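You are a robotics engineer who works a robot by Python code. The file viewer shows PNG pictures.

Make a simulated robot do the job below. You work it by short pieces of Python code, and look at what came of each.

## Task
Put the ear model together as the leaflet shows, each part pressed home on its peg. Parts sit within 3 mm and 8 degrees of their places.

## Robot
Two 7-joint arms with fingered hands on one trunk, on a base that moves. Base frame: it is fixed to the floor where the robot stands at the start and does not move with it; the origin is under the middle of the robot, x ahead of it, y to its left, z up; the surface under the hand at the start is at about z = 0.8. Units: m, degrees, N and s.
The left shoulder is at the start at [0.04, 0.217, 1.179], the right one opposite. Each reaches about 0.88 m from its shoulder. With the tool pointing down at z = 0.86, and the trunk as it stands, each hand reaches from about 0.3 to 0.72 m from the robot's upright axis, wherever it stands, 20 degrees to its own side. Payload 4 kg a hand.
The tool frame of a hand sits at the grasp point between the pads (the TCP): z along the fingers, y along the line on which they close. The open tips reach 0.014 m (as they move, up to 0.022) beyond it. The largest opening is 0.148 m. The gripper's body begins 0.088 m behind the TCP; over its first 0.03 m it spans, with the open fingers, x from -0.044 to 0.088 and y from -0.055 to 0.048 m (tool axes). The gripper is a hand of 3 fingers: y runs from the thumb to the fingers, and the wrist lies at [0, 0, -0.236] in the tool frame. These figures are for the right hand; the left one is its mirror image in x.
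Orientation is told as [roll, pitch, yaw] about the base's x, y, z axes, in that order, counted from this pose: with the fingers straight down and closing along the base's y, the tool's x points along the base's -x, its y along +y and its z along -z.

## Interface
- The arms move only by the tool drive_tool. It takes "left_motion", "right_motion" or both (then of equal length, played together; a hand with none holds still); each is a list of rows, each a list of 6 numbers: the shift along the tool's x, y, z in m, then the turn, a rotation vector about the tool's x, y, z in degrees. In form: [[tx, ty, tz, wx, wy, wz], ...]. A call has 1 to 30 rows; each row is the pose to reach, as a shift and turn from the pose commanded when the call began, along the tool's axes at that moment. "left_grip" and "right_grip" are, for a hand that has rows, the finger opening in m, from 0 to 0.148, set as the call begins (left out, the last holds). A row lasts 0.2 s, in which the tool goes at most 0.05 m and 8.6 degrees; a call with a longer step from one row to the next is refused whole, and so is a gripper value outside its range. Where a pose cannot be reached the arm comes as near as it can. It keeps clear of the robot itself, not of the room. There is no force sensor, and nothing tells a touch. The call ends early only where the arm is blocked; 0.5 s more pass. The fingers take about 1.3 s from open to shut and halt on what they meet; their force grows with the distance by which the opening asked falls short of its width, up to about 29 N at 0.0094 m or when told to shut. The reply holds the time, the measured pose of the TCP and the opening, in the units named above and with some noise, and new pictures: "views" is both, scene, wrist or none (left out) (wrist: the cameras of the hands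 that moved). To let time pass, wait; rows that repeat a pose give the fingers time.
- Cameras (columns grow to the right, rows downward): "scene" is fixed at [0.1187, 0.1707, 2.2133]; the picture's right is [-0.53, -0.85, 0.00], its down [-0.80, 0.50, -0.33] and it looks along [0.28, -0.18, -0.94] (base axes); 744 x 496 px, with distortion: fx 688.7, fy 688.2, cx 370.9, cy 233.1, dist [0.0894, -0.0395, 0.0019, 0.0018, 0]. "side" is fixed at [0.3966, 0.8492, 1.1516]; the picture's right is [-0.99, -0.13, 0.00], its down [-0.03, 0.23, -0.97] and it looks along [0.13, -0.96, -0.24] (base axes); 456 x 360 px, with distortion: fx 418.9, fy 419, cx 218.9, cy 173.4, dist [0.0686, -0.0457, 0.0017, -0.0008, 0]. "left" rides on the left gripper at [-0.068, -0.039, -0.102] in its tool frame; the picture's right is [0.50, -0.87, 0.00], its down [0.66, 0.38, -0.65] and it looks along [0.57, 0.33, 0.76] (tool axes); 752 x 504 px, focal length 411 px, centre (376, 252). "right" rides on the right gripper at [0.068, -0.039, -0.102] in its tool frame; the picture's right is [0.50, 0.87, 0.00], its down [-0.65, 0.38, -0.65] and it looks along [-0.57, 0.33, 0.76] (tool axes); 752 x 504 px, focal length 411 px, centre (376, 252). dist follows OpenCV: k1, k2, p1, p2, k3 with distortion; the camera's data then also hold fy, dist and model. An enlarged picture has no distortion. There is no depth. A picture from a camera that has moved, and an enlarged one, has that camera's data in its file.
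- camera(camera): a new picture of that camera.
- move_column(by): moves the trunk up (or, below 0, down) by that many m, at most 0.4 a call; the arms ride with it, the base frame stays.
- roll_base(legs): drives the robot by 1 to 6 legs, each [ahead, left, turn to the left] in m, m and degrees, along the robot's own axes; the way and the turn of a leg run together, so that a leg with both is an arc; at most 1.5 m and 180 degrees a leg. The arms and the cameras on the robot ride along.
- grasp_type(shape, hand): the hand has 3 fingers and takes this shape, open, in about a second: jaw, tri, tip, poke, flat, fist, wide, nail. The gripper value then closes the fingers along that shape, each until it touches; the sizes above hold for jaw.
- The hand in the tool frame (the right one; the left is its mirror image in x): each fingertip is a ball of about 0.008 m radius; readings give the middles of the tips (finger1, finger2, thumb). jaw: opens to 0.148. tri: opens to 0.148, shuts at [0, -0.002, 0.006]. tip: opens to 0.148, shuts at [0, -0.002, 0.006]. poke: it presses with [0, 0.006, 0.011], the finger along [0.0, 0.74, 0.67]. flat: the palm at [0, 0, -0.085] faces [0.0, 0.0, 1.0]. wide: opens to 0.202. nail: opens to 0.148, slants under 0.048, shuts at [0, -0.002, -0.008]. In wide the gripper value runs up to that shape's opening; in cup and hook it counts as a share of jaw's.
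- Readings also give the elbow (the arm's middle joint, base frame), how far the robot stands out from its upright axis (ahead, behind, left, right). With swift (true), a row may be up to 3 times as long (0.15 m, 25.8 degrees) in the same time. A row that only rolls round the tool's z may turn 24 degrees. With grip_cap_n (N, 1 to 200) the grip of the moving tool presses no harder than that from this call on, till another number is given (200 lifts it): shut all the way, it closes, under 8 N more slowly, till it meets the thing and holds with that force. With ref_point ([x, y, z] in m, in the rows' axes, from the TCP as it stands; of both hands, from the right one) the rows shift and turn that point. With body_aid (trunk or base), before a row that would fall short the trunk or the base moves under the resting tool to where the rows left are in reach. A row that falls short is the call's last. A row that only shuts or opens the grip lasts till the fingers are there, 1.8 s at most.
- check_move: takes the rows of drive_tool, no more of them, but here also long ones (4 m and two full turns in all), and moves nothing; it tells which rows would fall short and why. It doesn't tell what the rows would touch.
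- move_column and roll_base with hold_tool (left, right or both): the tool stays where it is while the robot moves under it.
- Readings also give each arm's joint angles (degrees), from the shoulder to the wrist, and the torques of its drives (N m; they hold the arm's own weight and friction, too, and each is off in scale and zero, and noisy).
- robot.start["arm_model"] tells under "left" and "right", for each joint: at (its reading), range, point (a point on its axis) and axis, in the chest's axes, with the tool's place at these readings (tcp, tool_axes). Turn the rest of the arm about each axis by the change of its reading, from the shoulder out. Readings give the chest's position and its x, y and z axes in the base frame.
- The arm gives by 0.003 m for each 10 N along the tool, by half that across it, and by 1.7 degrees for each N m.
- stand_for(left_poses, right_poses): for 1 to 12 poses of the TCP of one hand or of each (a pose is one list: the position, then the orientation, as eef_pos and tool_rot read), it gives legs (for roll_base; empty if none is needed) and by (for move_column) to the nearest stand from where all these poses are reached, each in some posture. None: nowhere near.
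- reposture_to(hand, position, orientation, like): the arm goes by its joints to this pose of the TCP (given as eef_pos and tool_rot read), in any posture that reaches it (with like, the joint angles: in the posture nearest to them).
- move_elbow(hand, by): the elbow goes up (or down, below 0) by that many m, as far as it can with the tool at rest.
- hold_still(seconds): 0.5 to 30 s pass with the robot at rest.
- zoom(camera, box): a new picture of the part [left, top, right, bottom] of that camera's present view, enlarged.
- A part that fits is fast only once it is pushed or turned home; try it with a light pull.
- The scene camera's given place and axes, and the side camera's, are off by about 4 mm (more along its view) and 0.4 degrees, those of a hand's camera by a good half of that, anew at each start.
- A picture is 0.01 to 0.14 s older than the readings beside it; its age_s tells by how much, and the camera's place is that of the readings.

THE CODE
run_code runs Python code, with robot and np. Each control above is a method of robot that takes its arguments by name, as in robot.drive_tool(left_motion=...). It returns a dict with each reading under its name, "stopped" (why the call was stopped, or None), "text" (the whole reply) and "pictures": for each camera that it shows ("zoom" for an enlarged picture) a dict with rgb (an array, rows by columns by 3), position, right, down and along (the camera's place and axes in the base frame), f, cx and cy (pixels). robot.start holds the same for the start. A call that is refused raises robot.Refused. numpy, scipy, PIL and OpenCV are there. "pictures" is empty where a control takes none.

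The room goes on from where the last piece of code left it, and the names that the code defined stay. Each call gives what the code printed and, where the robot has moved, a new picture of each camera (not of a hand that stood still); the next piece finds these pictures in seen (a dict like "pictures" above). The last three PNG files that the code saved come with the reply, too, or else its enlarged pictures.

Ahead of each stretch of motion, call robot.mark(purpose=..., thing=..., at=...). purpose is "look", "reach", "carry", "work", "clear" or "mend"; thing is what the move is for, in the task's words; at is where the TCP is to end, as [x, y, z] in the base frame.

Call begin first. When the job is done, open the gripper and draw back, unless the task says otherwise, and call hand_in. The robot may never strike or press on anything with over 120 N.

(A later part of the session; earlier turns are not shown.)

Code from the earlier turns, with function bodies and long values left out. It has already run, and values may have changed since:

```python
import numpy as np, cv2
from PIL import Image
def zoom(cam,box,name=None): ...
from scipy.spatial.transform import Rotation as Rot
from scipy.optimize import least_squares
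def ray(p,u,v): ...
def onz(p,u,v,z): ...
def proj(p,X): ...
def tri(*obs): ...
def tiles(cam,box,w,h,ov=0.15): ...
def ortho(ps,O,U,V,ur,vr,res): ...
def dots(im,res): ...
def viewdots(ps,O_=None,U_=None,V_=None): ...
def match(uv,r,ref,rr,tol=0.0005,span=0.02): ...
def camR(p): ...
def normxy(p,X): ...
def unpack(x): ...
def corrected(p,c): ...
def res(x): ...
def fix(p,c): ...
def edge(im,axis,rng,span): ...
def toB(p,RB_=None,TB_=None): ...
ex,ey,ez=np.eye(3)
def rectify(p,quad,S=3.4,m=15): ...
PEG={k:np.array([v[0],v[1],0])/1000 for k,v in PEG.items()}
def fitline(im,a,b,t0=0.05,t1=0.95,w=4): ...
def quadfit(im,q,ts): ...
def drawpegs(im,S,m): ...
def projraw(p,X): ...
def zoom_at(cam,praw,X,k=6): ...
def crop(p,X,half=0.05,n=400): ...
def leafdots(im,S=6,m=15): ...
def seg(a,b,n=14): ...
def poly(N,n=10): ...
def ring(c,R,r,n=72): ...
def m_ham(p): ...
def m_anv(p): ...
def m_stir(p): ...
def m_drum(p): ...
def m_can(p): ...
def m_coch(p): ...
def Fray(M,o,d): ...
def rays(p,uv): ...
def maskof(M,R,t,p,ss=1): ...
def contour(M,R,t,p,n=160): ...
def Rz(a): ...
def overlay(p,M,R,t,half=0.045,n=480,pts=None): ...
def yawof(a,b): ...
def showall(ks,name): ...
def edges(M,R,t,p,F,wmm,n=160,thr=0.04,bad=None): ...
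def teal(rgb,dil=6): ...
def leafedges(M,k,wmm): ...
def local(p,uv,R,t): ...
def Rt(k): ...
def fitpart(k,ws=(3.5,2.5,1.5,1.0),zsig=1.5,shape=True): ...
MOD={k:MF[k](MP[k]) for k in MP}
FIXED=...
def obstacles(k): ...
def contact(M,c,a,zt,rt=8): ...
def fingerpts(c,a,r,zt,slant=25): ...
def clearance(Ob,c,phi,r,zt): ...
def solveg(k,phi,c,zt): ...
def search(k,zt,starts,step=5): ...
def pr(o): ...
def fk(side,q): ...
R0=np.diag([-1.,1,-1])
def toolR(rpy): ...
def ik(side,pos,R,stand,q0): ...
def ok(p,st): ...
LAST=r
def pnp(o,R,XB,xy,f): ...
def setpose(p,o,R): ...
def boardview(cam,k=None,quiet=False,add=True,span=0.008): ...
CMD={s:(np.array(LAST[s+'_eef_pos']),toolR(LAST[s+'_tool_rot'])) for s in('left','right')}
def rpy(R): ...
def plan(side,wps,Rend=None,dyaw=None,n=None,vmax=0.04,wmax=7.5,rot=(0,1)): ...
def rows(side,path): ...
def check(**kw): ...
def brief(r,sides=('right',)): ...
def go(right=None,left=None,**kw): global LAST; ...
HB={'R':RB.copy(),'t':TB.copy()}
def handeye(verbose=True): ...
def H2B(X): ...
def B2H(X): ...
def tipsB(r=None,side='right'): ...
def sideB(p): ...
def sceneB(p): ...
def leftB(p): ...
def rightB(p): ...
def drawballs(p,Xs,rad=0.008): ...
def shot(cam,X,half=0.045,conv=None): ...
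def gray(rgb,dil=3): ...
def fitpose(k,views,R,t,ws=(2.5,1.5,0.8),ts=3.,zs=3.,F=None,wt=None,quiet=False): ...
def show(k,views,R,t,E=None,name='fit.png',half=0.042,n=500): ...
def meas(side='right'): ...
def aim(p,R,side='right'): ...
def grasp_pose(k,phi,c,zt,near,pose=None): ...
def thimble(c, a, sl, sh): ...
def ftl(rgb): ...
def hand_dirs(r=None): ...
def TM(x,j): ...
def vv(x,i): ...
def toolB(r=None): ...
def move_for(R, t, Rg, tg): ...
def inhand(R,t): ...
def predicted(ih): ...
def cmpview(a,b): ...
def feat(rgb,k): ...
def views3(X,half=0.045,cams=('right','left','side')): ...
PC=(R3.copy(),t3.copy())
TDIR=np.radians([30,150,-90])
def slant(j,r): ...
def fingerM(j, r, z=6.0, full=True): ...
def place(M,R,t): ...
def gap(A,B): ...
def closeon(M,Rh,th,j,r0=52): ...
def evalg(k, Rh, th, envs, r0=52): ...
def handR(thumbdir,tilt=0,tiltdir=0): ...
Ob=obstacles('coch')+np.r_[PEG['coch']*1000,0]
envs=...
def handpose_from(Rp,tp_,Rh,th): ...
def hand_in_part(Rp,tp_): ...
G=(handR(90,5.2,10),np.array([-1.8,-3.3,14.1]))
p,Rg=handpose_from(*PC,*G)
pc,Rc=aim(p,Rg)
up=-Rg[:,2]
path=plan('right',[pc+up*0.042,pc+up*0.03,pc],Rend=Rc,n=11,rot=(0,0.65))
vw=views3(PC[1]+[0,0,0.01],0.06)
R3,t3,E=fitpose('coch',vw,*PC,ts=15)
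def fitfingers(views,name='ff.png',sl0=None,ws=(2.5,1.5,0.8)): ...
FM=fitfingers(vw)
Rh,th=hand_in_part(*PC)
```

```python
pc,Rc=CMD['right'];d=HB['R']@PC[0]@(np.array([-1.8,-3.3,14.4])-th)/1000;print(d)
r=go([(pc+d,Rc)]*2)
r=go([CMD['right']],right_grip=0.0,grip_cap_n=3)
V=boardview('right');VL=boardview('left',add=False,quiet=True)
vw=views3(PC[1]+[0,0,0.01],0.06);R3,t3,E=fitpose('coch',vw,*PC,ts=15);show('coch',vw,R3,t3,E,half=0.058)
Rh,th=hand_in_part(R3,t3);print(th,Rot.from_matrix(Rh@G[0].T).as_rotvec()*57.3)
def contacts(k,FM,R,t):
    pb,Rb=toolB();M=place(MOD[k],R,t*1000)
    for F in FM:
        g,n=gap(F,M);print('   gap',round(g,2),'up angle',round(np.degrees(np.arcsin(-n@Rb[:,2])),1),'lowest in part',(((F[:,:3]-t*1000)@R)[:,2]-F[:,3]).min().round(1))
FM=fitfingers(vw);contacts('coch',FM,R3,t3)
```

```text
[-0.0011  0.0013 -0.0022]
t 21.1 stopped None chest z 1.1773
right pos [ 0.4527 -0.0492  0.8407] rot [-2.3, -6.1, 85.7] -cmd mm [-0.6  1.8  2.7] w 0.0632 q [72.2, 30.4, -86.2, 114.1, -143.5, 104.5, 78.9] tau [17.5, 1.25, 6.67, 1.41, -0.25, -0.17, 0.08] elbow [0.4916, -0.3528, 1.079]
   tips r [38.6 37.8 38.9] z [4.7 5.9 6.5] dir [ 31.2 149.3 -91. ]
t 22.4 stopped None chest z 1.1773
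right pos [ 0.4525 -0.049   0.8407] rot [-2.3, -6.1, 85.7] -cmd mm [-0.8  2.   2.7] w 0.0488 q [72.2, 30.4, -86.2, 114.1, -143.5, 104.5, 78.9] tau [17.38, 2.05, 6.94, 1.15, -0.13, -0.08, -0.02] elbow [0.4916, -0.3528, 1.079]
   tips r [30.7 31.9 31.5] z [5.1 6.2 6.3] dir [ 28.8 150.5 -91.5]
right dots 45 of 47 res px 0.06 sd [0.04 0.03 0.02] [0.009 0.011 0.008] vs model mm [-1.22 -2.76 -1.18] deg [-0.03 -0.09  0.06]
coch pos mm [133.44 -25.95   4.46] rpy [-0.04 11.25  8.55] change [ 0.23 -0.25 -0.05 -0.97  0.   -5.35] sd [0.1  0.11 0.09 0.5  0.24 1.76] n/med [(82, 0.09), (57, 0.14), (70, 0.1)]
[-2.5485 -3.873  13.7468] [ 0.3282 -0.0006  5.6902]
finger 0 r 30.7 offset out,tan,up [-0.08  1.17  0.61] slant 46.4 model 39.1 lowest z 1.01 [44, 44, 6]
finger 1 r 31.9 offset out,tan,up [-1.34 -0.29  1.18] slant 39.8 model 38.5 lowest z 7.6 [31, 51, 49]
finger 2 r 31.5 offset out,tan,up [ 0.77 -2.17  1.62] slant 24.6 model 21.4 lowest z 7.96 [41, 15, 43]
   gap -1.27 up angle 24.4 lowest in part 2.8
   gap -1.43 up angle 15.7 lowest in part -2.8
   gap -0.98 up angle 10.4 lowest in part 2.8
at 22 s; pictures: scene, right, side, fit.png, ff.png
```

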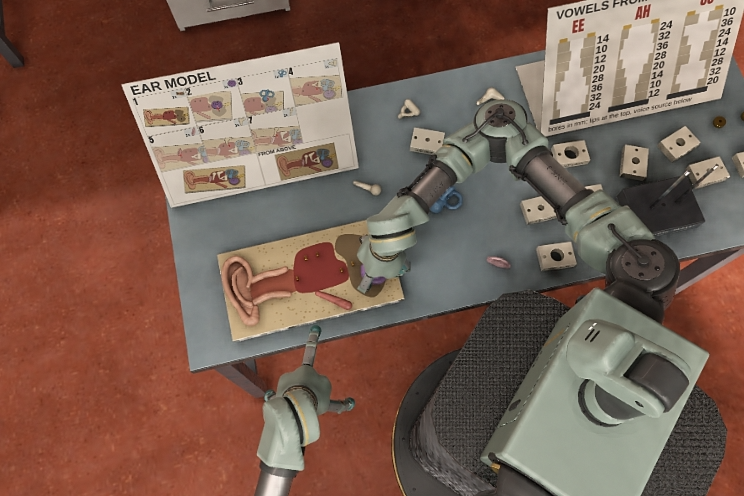

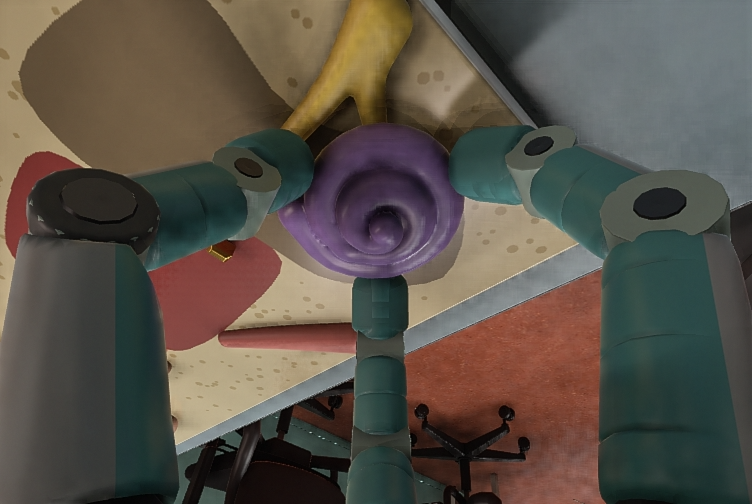

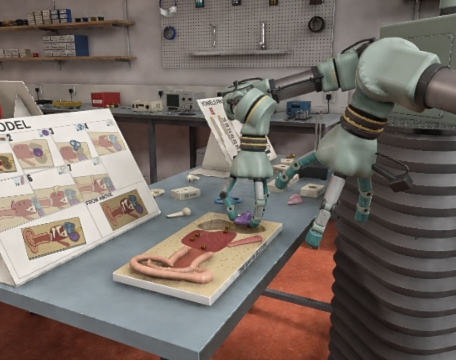

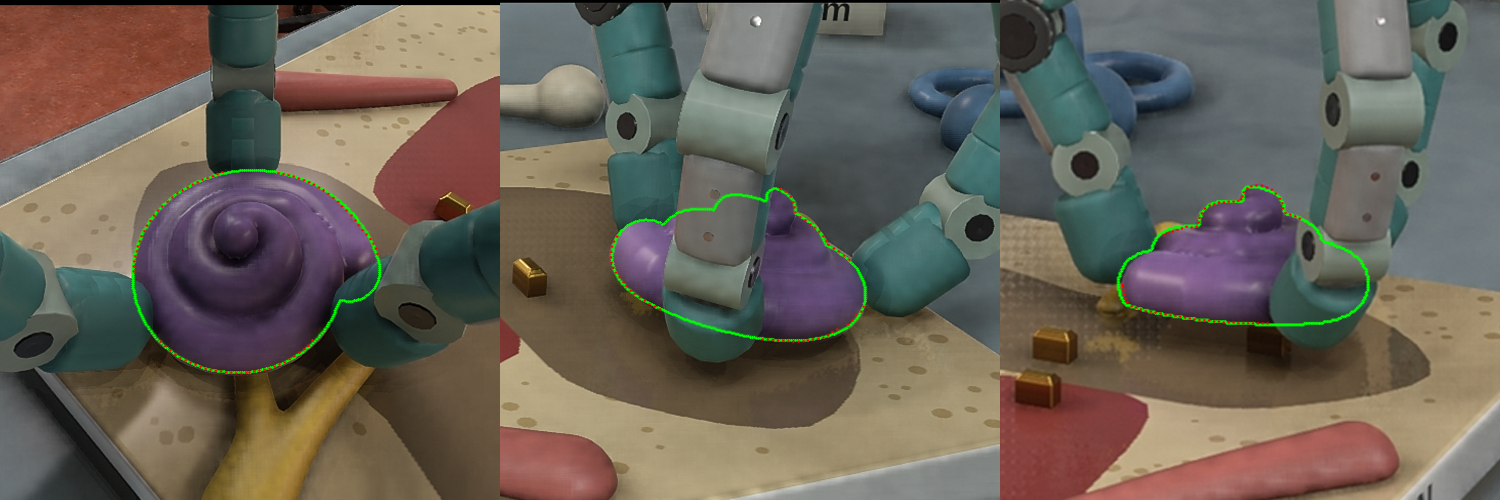

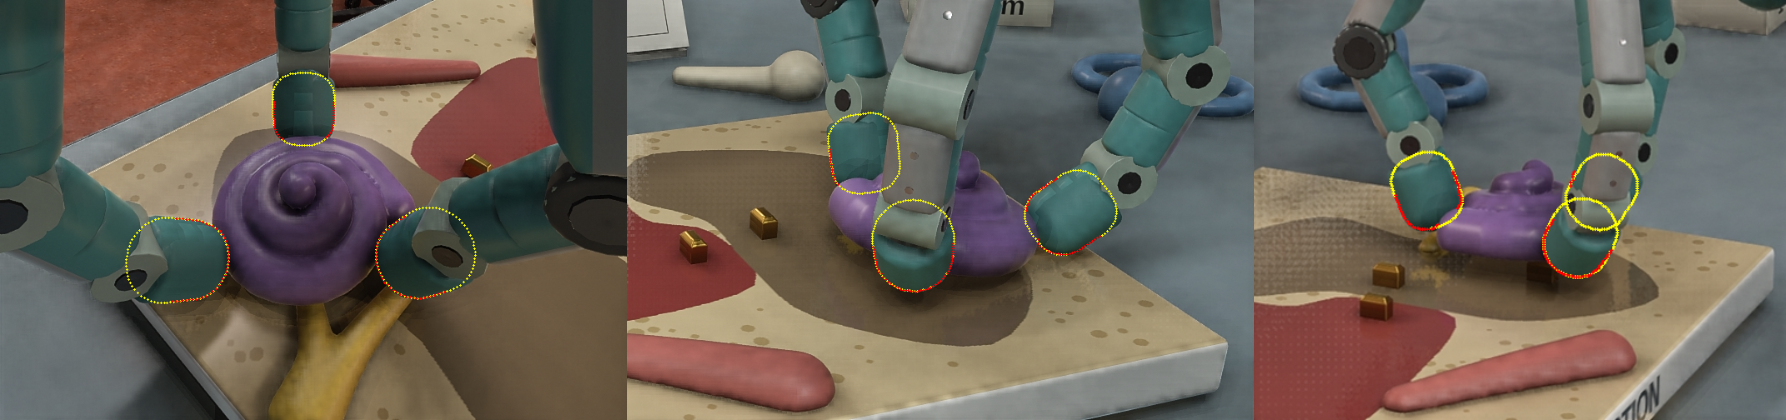

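```python
def slant(j,r): return (35+0.6*(45-r),31+0.6*(45-r),15+0.7*(45-r))[j]
FOFF=np.array([[-0.2,1.4,0.2],[-0.9,-0.4,0.8],[0.7,-1.8,1.3]])
def fingerM(j,r,z=6.,full=True,a=None):
    a=np.pi-TDIR[j] if a is None else a;o_=np.array([np.cos(a),np.sin(a),0]);tg=np.array([-o_[1],o_[0],0])
    c=(r+FOFF[j,0])*o_+FOFF[j,1]*tg+(FOFF[j,2]-z)*ez;M=thimble(c,a,slant(j,r),[1.8,2.7,10.2,7.9])
    if full:
        s=np.radians(slant(j,r));up=np.sin(s)*o_+np.cos(s)*ez;b=M[:16,:3].mean(0);s2=np.radians(25);u2=np.sin(s2)*o_+np.cos(s2)*ez
        M=np.vstack([M,M[-16:]+np.r_[up*2,0.3]]+[np.r_[b+up*18+u2*h,9.5] for h in range(0,50,4)])
    return M
def fingersB():
    pb,Rb=toolB();tips=np.array(LAST['right_fingertips'])*1000*[-1,1,-1]
    return [place(fingerM(j,np.hypot(*tips[j,:2]),-tips[j,2],a=np.arctan2(tips[j,1],tips[j,0])),Rb@R0,pb*1000) for j in range(3)]
PLACED={}
def occluders(k):
    return np.vstack(fingersB()+[FIXED]+[place(MOD[j],R,t*1000) for j,(R,t) in PLACED.items() if j!=k])
def visible(M,R,t,p,e,Oc,m=1.3):
    if len(e)==0: return e
    o,d=rays(p,e);o=o*1000;W=place(M,R,t*1000);C=W[None,:,:3]-o[:,None];tt=(C*d[:,None]).sum(-1);dd=np.linalg.norm(C-tt[...,None]*d[:,None],axis=-1)-W[:,3]
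    dep=tt[np.arange(len(e)),dd.argmin(1)]
    C=Oc[None,:,:3]-o[:,None];t2=(C*d[:,None]).sum(-1);d2=np.linalg.norm(C-t2[...,None]*d[:,None],axis=-1)-Oc[:,3]
    return e[~((d2<m)&(t2<dep[:,None]+1)).any(1)]
def fitpose(k,views,R,t,ws=(2.5,1.5,0.8),ts=3.,zs=3.,F=None,wt=None,quiet=False,n=140,thr=0.04):
    M=MOD[k];Fs=[(F or feat)(p['rgb'],k) for p in views];R00,t00=R.copy(),t.copy();x=np.zeros(6);wt=wt or [1]*len(views);Oc=occluders(k)
    def rt(x): return Rot.from_rotvec(np.radians(x[3:])).as_matrix()@R00,t00+x[:3]/1000
    for w in ws:
        R,t=rt(x);E=[visible(M,R,t,p,edges(M,R,t,p,f_,w,n,thr),Oc) for p,f_ in zip(views,Fs)]
        def f(x,det=False):
            R,t=rt(x);r=[Fray(M,*local(p,e,R,t)) if len(e) else np.zeros(0) for p,e in zip(views,E)]
            if det: return r
            r=np.concatenate([a/0.25/(1+(a/0.4)**2)**.35*u for a,u in zip(r,wt)]);return np.r_[r,x[2]/zs*2,x[3:5]/ts*2,x[:2]/5,x[5]/8]
        jac=lambda x:np.stack([(f(x+np.eye(6)[i]*0.02)-f(x-np.eye(6)[i]*0.02))/0.04 for i in range(6)],1)
        s=least_squares(f,x,jac=jac,max_nfev=8);x=s.x
    R,t=rt(x);sd=2*np.sqrt(np.diag(np.linalg.inv(s.jac.T@s.jac)))
    if not quiet: print(k,'pos mm',(t*1000).round(2),'rpy',Rot.from_matrix(R).as_euler('xyz',degrees=True).round(2),'change',x.round(2),'sd',sd.round(2),'n/med',[(len(a),float(np.median(np.abs(a)).round(2)) if len(a) else 0) for a in f(x,True)])
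    return R,t,E
R3,t3,E=fitpose('coch',vw,*PC,ts=15,ws=(1.5,1.0,0.8));show('coch',vw,R3,t3,E,half=0.04)
```

```text
coch pos mm [133.46 -26.01   4.54] rpy [ 0.69 11.13 12.27] change [ 0.25 -0.31  0.03 -0.24  0.02 -1.77] sd [0.08 0.08 0.06 0.32 0.19 0.79] n/med [(113, 0.15), (88, 0.12), (117, 0.12)]
at 22 s; pictures: fit.png
```

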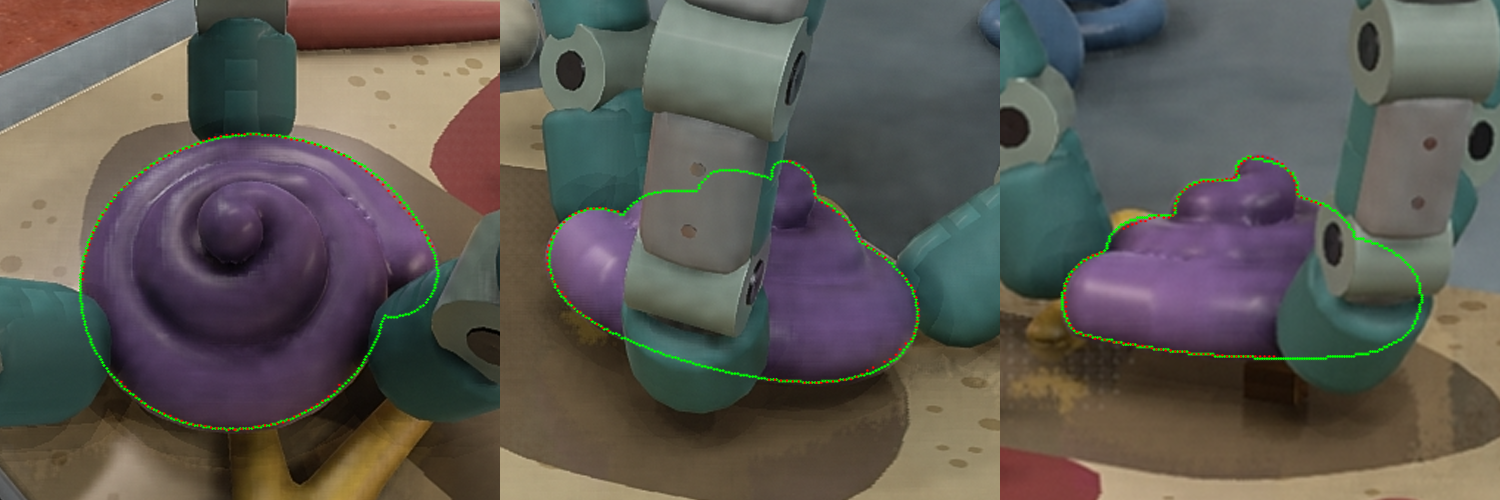

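```python
IH=inhand(R3,t3);IH0=IH
pc,Rc=move_for(R3,t3,np.eye(3),PEG['coch']+[0,0,0.0105]);p0=CMD['right'][0];print((pc-p0)*1000,rpy(Rc))
path=plan('right',[p0+[0,0,0.012],pc+[0,0,0.004],pc],Rend=Rc,n=5,rot=(0.1,1))
robot.mark(purpose='carry',thing='cochlea',at=(pc-[0,0,0.008]).tolist())
r=go(path)
def look(k,guess=None,ws=(2.5,1.5,0.8),half=0.05,ts=6,name='fit.png',**kw):
    global V,VL,vw
    R,t=guess or predicted(IH);X=t+R@MOD[k][:,:3].mean(0)/1000
    vr=shot('right',X,half);vl=shot('left',X,half);vs=shot('side',X,half)
    try:
        V=boardview('right',quiet=True)
        if V['n']<8 or V['sd'][:3].max()>0.0006: raise ValueError('few dots')
        vr=setpose(vr,V['o'],V['R'])
    except Exception as e: print('right camera from readings:',e);V=None
    VL=boardview('left',add=False,quiet=True);vl=leftB(vl);vw=[vr,vl,vs]
    R,t,E=fitpose(k,vw,R,t,ws=ws,ts=ts,**kw);show(k,vw,R,t,E,half=0.045,name=name)
    print('off peg mm',((t-PEG[k])*1000).round(2),'in hand',(inhand(R,t)[1]*1000).round(2),'turn in hand',np.degrees(Rot.from_matrix(inhand(R,t)[0]@IH[0].T).as_rotvec()).round(1),'dots',V and V['n']);return R,t
print('was in hand',IH[1]*1000)
R3,t3=look('coch',ws=(4,2.5,1.5,0.8))
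```

```text
[-5.2898 21.8552  5.7447] [-0.9897  4.8405 73.2353]
t 24.0 stopped None chest z 1.1773
right pos [ 0.4459 -0.0271  0.8461] rot [-1.3, 4.9, 73.2] -cmd mm [-2.1  2.1  2.4] w 0.0485 q [76.1, 20.3, -88.6, 102.5, -140.4, 115.4, 84.9] tau [20.0, 0.33, 6.85, 1.03, 0.02, 0.11, -0.02] elbow [0.4946, -0.2838, 1.0942]
   tips r [30.7 31.9 31.5] z [5.1 6.2 6.3] dir [ 28.8 150.5 -91.5]
was in hand [ 1.6751 -3.2416 13.9453]
coch pos mm [118.36 -39.78  10.12] rpy [-0.33 -0.17 -1.51] change [ 0.09 -0.47 -0.03 -0.41 -0.27 -1.23] sd [0.07 0.07 0.06 0.21 0.2  0.88] n/med [(110, 0.12), (101, 0.09), (125, 0.14)]
off peg mm [ 0.46 -1.73 10.12] in hand [ 1.75 -2.76 13.97] turn in hand [-0.5  0.3  1.2] dots 37
at 24 s; pictures: scene, right, side, fit.png
```

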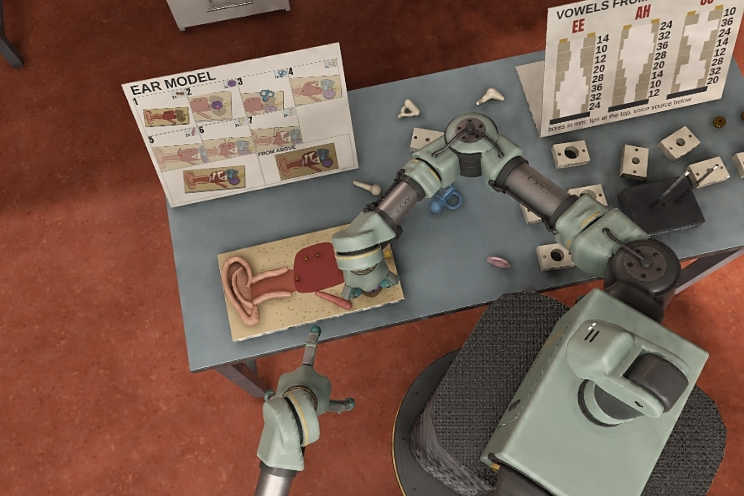

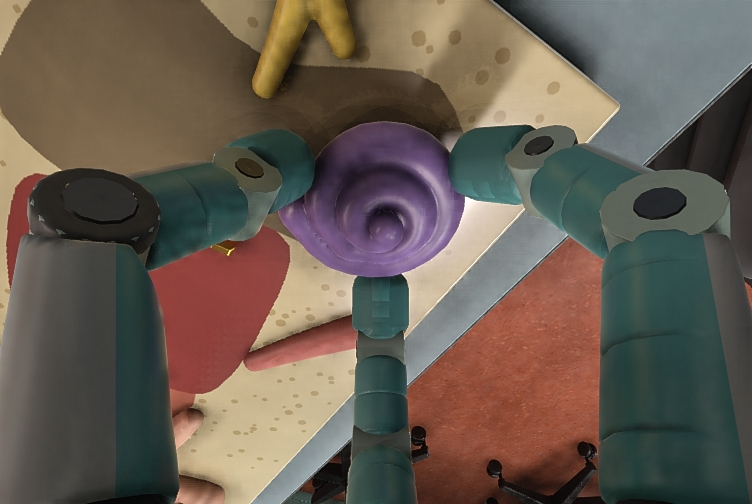

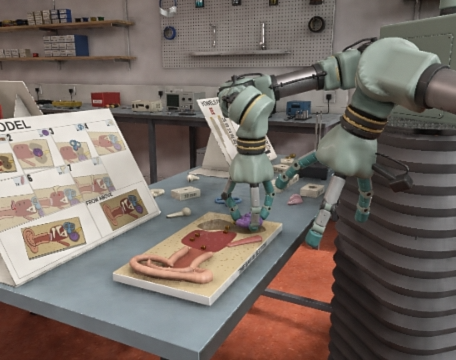

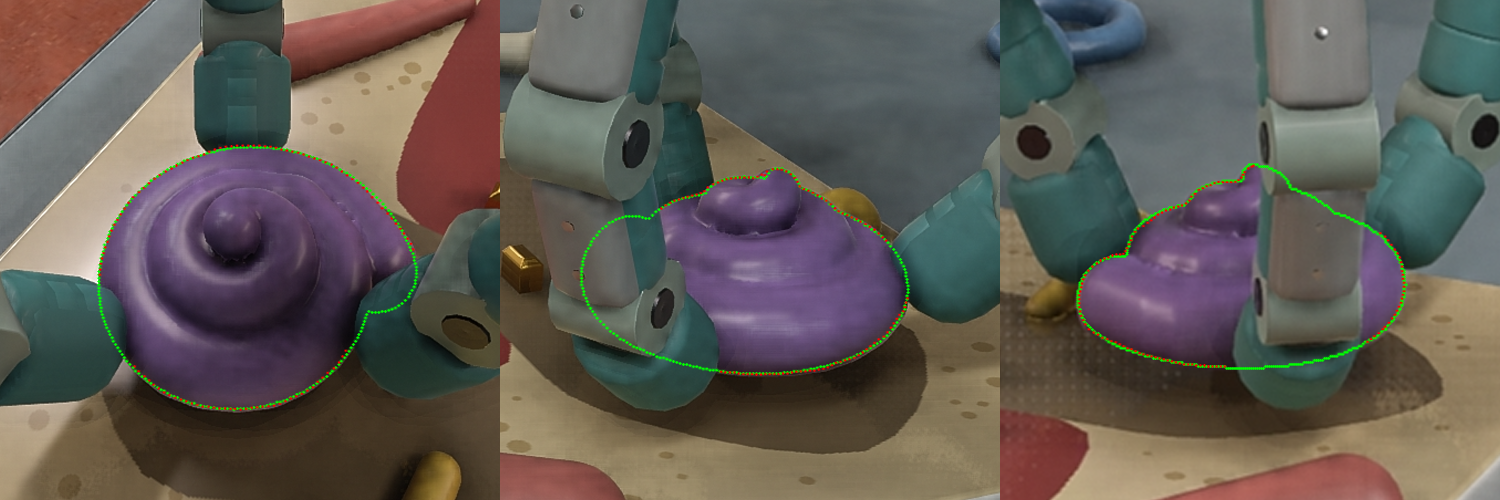

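```python
IH=inhand(R3,t3)
def align(k,R,t,z,gain=1.0,n=2,Rg=np.eye(3)):
    tg=PEG[k]+[0,0,z];tg[:2]=t[:2]+gain*(tg[:2]-t[:2]);pc,Rc=move_for(R,t,Rg,tg);print('step mm',((pc-CMD['right'][0])*1000).round(2))
    return go(plan('right',[pc],Rend=Rc,n=n))
r=align('coch',R3,t3,0.0078,0.9)
R3,t3=look('coch')
```

```text
step mm [ 1.42 -0.17 -2.33]
t 24.7 stopped None chest z 1.1773
right pos [ 0.4478 -0.0276  0.8439] rot [-1.3, 4.8, 74.6] -cmd mm [-1.6  1.8  2.5] w 0.0485 q [76.0, 20.4, -88.9, 102.4, -140.5, 114.7, 83.7] tau [18.88, 0.74, 6.64, 1.63, -0.1, -0.03, -0.02] elbow [0.4903, -0.2874, 1.0916]
   tips r [30.7 31.9 31.5] z [5.1 6.2 6.3] dir [ 28.8 150.5 -91.5]
coch pos mm [117.65 -37.83   7.6 ] rpy [-0.4   0.21 -0.06] change [-0.48 -0.08 -0.32 -0.06  0.28  0.05] sd [0.07 0.07 0.06 0.22 0.2  0.88] n/med [(110, 0.12), (98, 0.12), (124, 0.15)]
off peg mm [-0.25  0.22  7.6 ] in hand [ 1.25 -2.71 14.25] turn in hand [-0.  -0.3 -0.1] dots 35
at 25 s; pictures: scene, side, fit.png
```

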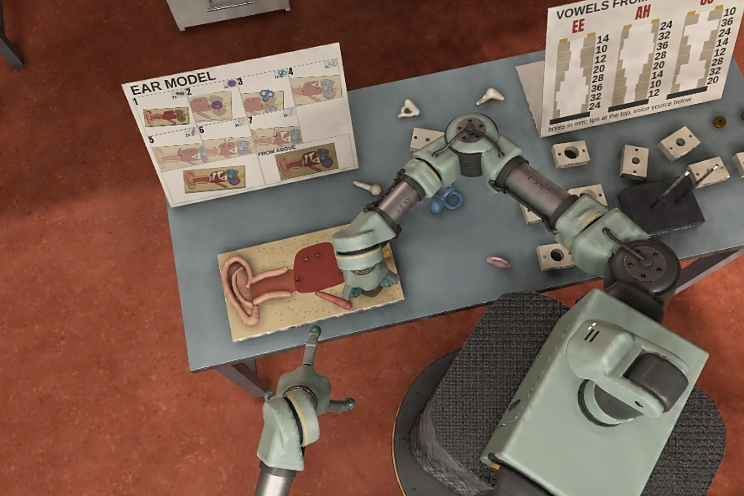

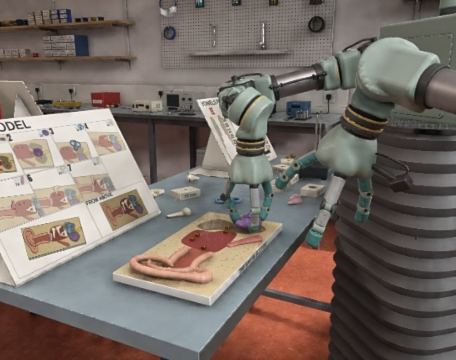

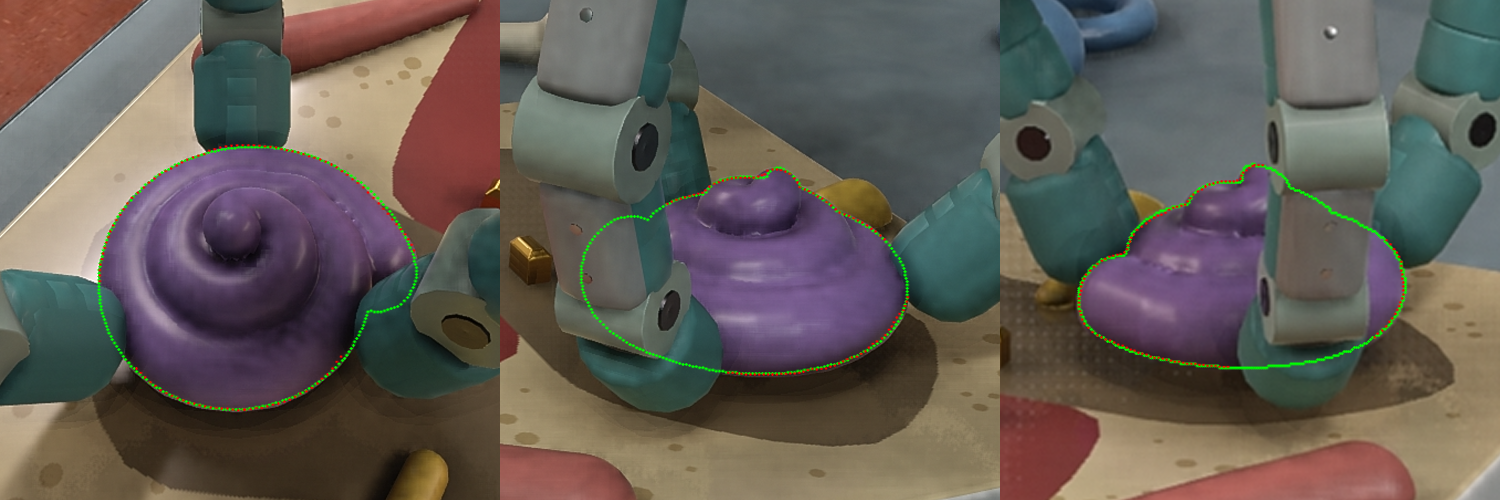

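```python
IH=inhand(R3,t3)
r=align('coch',R3,t3,0.0028,0.6,n=3)
R3,t3=look('coch')
```

```text
step mm [-0.25 -0.02 -4.83]
t 25.7 stopped None chest z 1.1774
right pos [ 0.4471 -0.0282  0.8398] rot [-1.8, 4.8, 74.6] -cmd mm [-2.1  1.2  3.2] w 0.0484 q [75.7, 20.2, -89.5, 102.4, -141.2, 114.5, 84.0] tau [18.65, 1.36, 6.68, 1.39, -0.04, 0.14, 0.05] elbow [0.4928, -0.2875, 1.0911]
   tips r [30.8 31.9 31.5] z [5.1 6.2 6.3] dir [ 31.5 150.5 -91.5]
coch pos mm [117.93 -37.96   2.66] rpy [ 0.4   0.2  -0.54] change [-0.51  0.22 -0.87  0.3  -0.04 -0.53] sd [0.08 0.07 0.06 0.23 0.21 0.83] n/med [(109, 0.12), (97, 0.12), (124, 0.15)]
off peg mm [0.03 0.09 2.66] in hand [ 0.68 -2.93 15.08] turn in hand [0.2 0.1 0.6] dots 35
at 26 s; pictures: scene, right, side, fit.png
```

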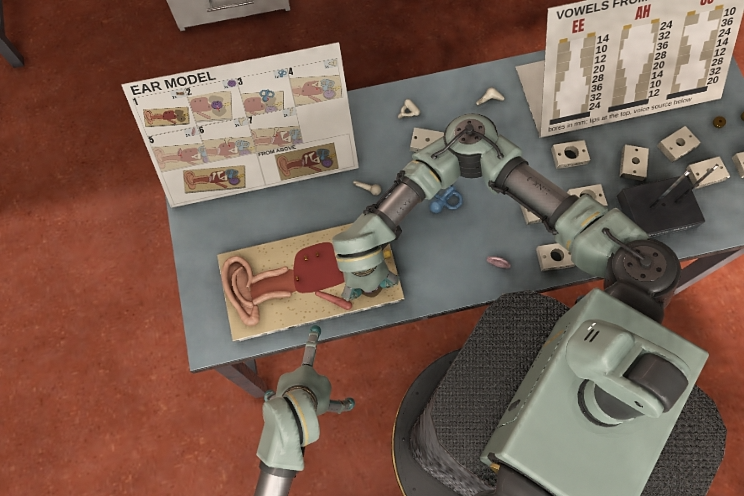

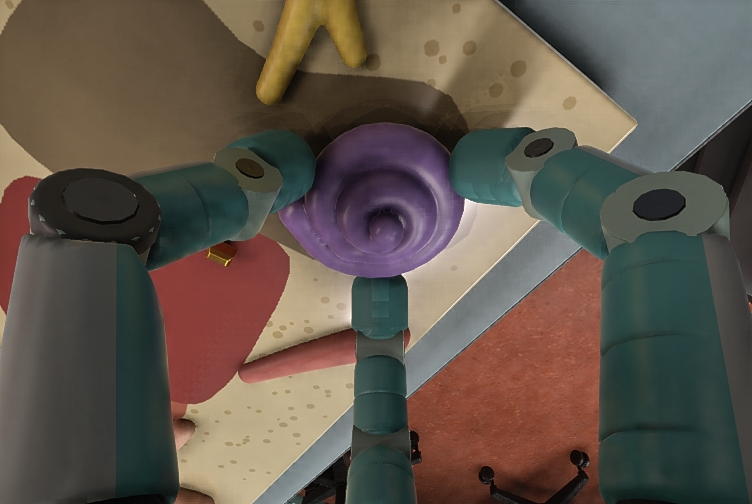

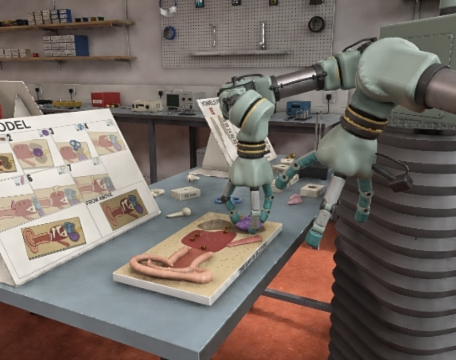

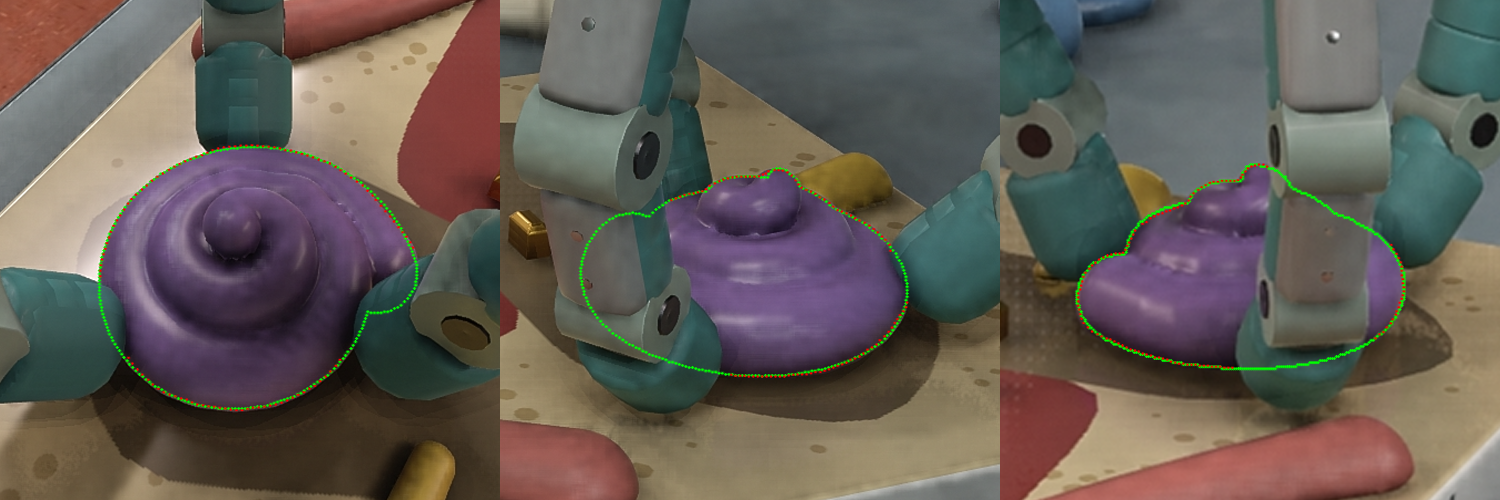

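```python
def touch_height(k,R,t,xy,Rh,r=7.,z0=70):
    M=place(MOD[k],R,t*1000);F=np.vstack([fingerM(j,r) for j in range(3)]);z=z0
    for it in range(80):
        g,n=gap(place(F,Rh,np.r_[xy,z]),M)
        if g<-0.8: break
        z-=max(g+0.8,0.05)
    return z,[round(gap(place(fingerM(j,r),Rh,np.r_[xy,z]),M)[0],1) for j in range(3)]
Rt_=toolR([0,0,74.5]);Rh=HB['R'].T@Rt_@R0
zt_,gs=touch_height('coch',np.eye(3),PEG['coch'],PEG['coch'][:2]*1000,Rh);print(zt_,gs)
pup=B2H(np.r_[PEG['coch'][:2],(zt_+10)/1000]);pc,Rc=aim(pup,Rt_);p0=CMD['right'][0]
path=[CMD['right']]+plan('right',[p0+[0,0,0.025],pc],Rend=Rc,n=4,rot=(0.2,1))
robot.mark(purpose='work',thing='cochlea',at=B2H(np.r_[PEG['coch'][:2],zt_/1000]).tolist())
r=go(path,right_grip=0.057)
R3,t3=look('coch',guess=(R3,t3-[0,0,0.001]))
```

```text
37.84881022685301 [np.float64(-0.8), np.float64(-0.6), np.float64(2.5)]
t 28.0 stopped None chest z 1.1773
right pos [ 0.4538 -0.0308  0.8696] rot [0.0, 0.1, 74.6] -cmd mm [2.  1.3 2.7] w 0.0567 q [76.8, 24.1, -85.3, 107.1, -139.3, 113.5, 84.4] tau [19.55, 1.58, 7.19, 0.77, 0.0, -0.04, 0.01] elbow [0.4988, -0.3062, 1.1026]
   tips r [36.3 36.1 36.7] z [6.  6.6 6.6] dir [ 31.2 149.9 -90.3]
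coch pos mm [117.93 -37.97   0.4 ] rpy [0.42 0.14 1.4 ] change [-0.   -0.01 -1.26  0.02 -0.06  1.94] sd [0.06 0.06 0.06 0.2  0.18 0.41] n/med [(142, 0.1), (124, 0.1), (158, 0.12)]
off peg mm [0.03 0.08 0.4 ] in hand [ 1.12  3.76 46.93] turn in hand [ 2.2  4.8 -1.5] dots 45
at 28 s; pictures: scene, right, side, fit.png
```

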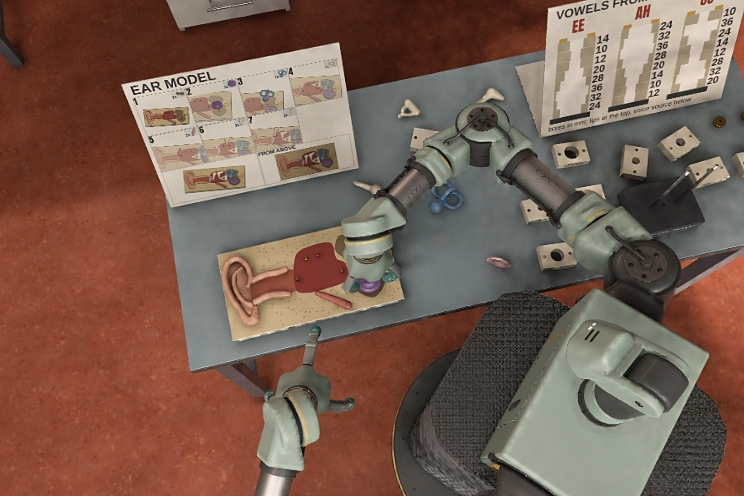

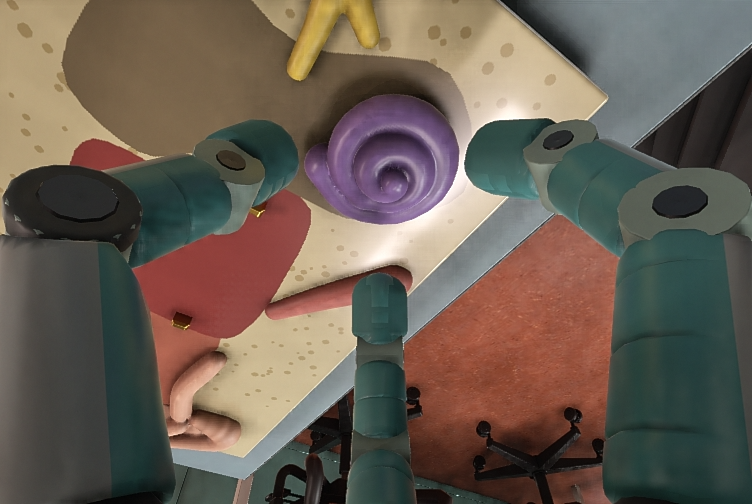

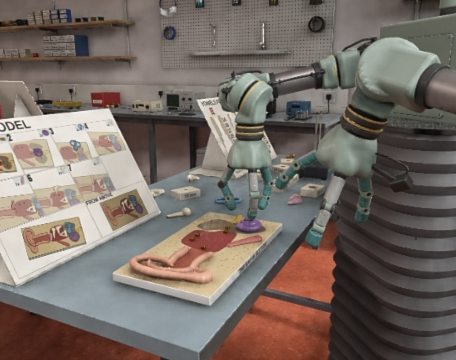

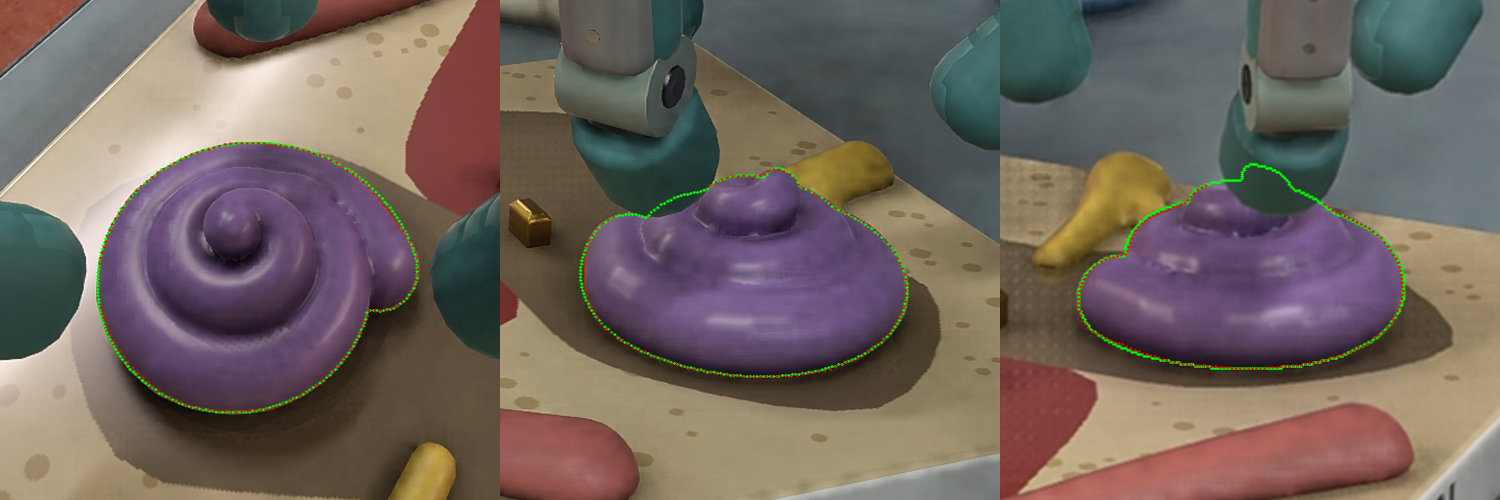

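```python
def press(k,xy,ztouch,depth=5.5,cap=20,pre=2,Rt=None):
    pm,Rm=meas();pc,Rc=aim(B2H(np.r_[xy,ztouch/1000]),Rm if Rt is None else Rt);p0=CMD['right'][0]
    mid=pc+[0,0,0.003];path=[(p0+(mid-p0)*[f,f,g],Rc) for f,g in zip(np.linspace(0,1,pre+2)[1:]**.7,np.linspace(0,1,pre+2)[1:]**2)]
    path+=[(pc-[0,0,d/1000],Rc) for d in(0,depth*0.5,depth,depth)]
    return go(path,right_grip=0.0,grip_cap_n=cap)
r=press('coch',PEG['coch'][:2]+[0.0005,0.0005],zt_+0.4)
print('TCP over board',toolB()[0]*1000)
R3,t3=look('coch',guess=(R3,t3))
```

```text
t 30.1 stopped None chest z 1.1774
right pos [ 0.4487 -0.0308  0.8563] rot [0.0, 0.1, 74.6] -cmd mm [0.6 2.1 4. ] w 0.0086 q [75.3, 24.0, -85.9, 107.2, -140.5, 112.4, 85.2] tau [17.73, 1.14, 5.91, 1.19, 0.03, 0.08, 0.04] elbow [0.4948, -0.3095, 1.0942]
   tips r [17.6 12.8 11. ] z [6.2 5.6 5.9] dir [ 27.4 155.6 -92.6]
TCP over board [118.1227 -39.1152  34.0293]
coch pos mm [117.75 -37.93   0.55] rpy [0.45 0.53 1.23] change [-0.18  0.03  0.15  0.02  0.39 -0.17] sd [0.09 0.08 0.07 0.22 0.2  0.85] n/med [(60, 0.07), (135, 0.1), (152, 0.15)]
off peg mm [-0.15  0.12  0.55] in hand [-0.39 -1.2  33.48] turn in hand [ 2.2  4.4 -1.3] dots 54
at 30 s; pictures: scene, right, side, fit.png
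```

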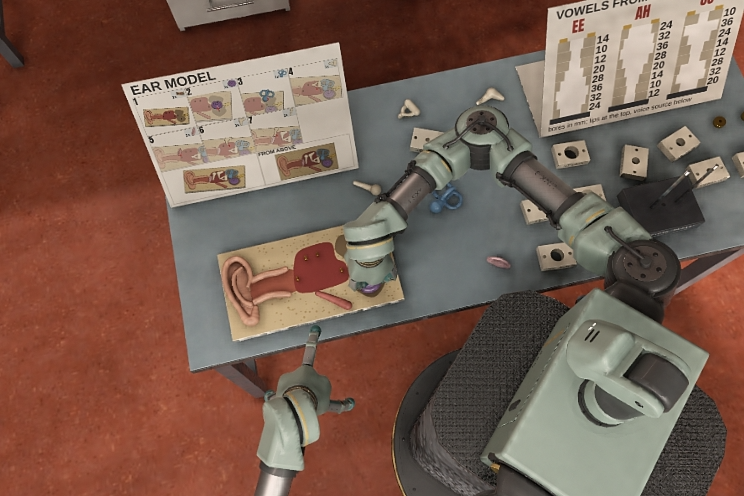

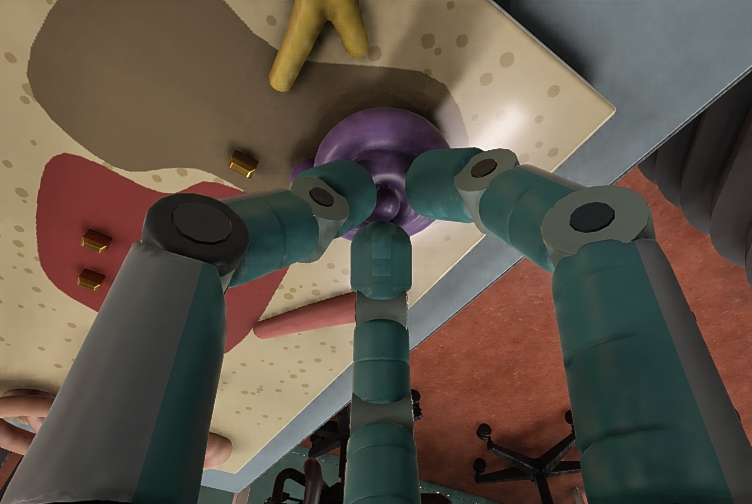

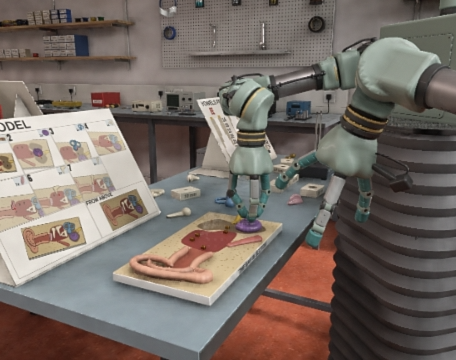

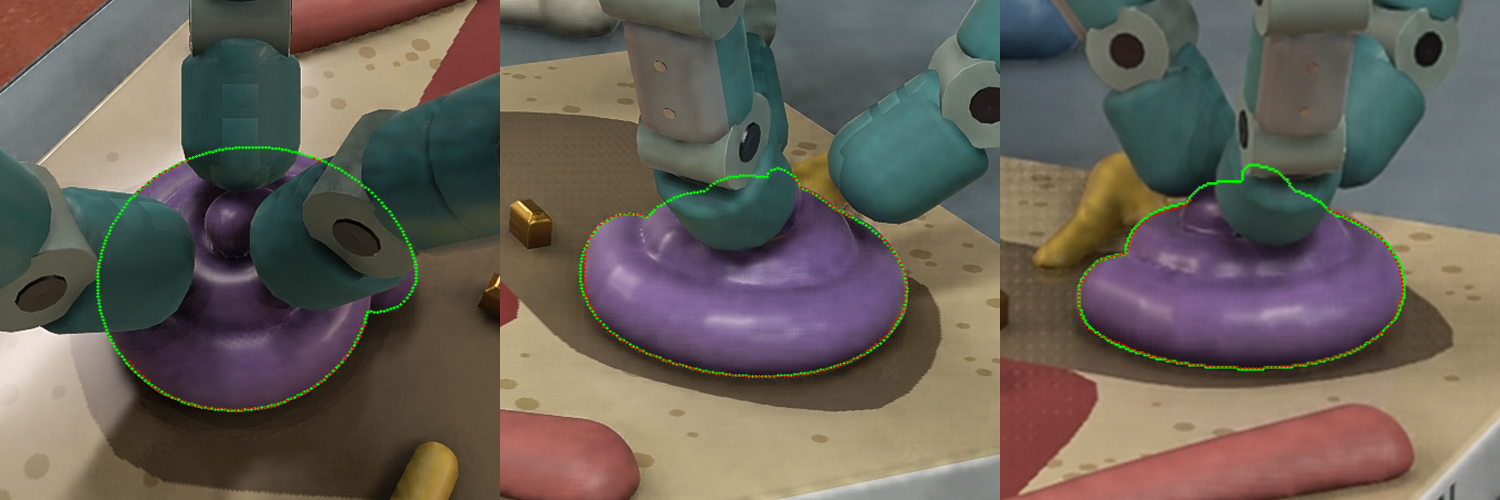

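```python
pc,Rc=CMD['right']
r=go([(pc-[0,0,d],Rc) for d in(0.0025,0.005,0.005)])
print('TCP over board',toolB()[0]*1000)
R3,t3=look('coch',guess=(R3,t3))
```

```text
t 31.0 stopped None chest z 1.1774
right pos [ 0.4469 -0.0318  0.8561] rot [-0.1, 0.0, 74.6] -cmd mm [-1.2  1.1  8.8] w 0.0094 q [75.1, 24.0, -86.0, 107.1, -140.6, 112.3, 85.3] tau [13.98, 0.52, 3.82, 0.21, -0.23, -0.36, 0.04] elbow [0.4947, -0.3052, 1.0892]
   tips r [10.8 13.1 12.5] z [6.1 4.6 5.9] dir [ 25.1 153.8 -89.5]
TCP over board [119.6419 -40.5053  33.8302]
coch pos mm [117.75 -37.94   0.53] rpy [0.4  0.45 0.75] change [ 0.   -0.01 -0.02 -0.05 -0.08 -0.48] sd [0.09 0.09 0.08 0.24 0.22 0.89] n/med [(58, 0.11), (123, 0.14), (150, 0.15)]
off peg mm [-0.15  0.11  0.53] in hand [-1.78 -2.61 33.3 ] turn in hand [ 2.   4.6 -0.8] dots 53
at 31 s; pictures: scene, side, fit.png
```

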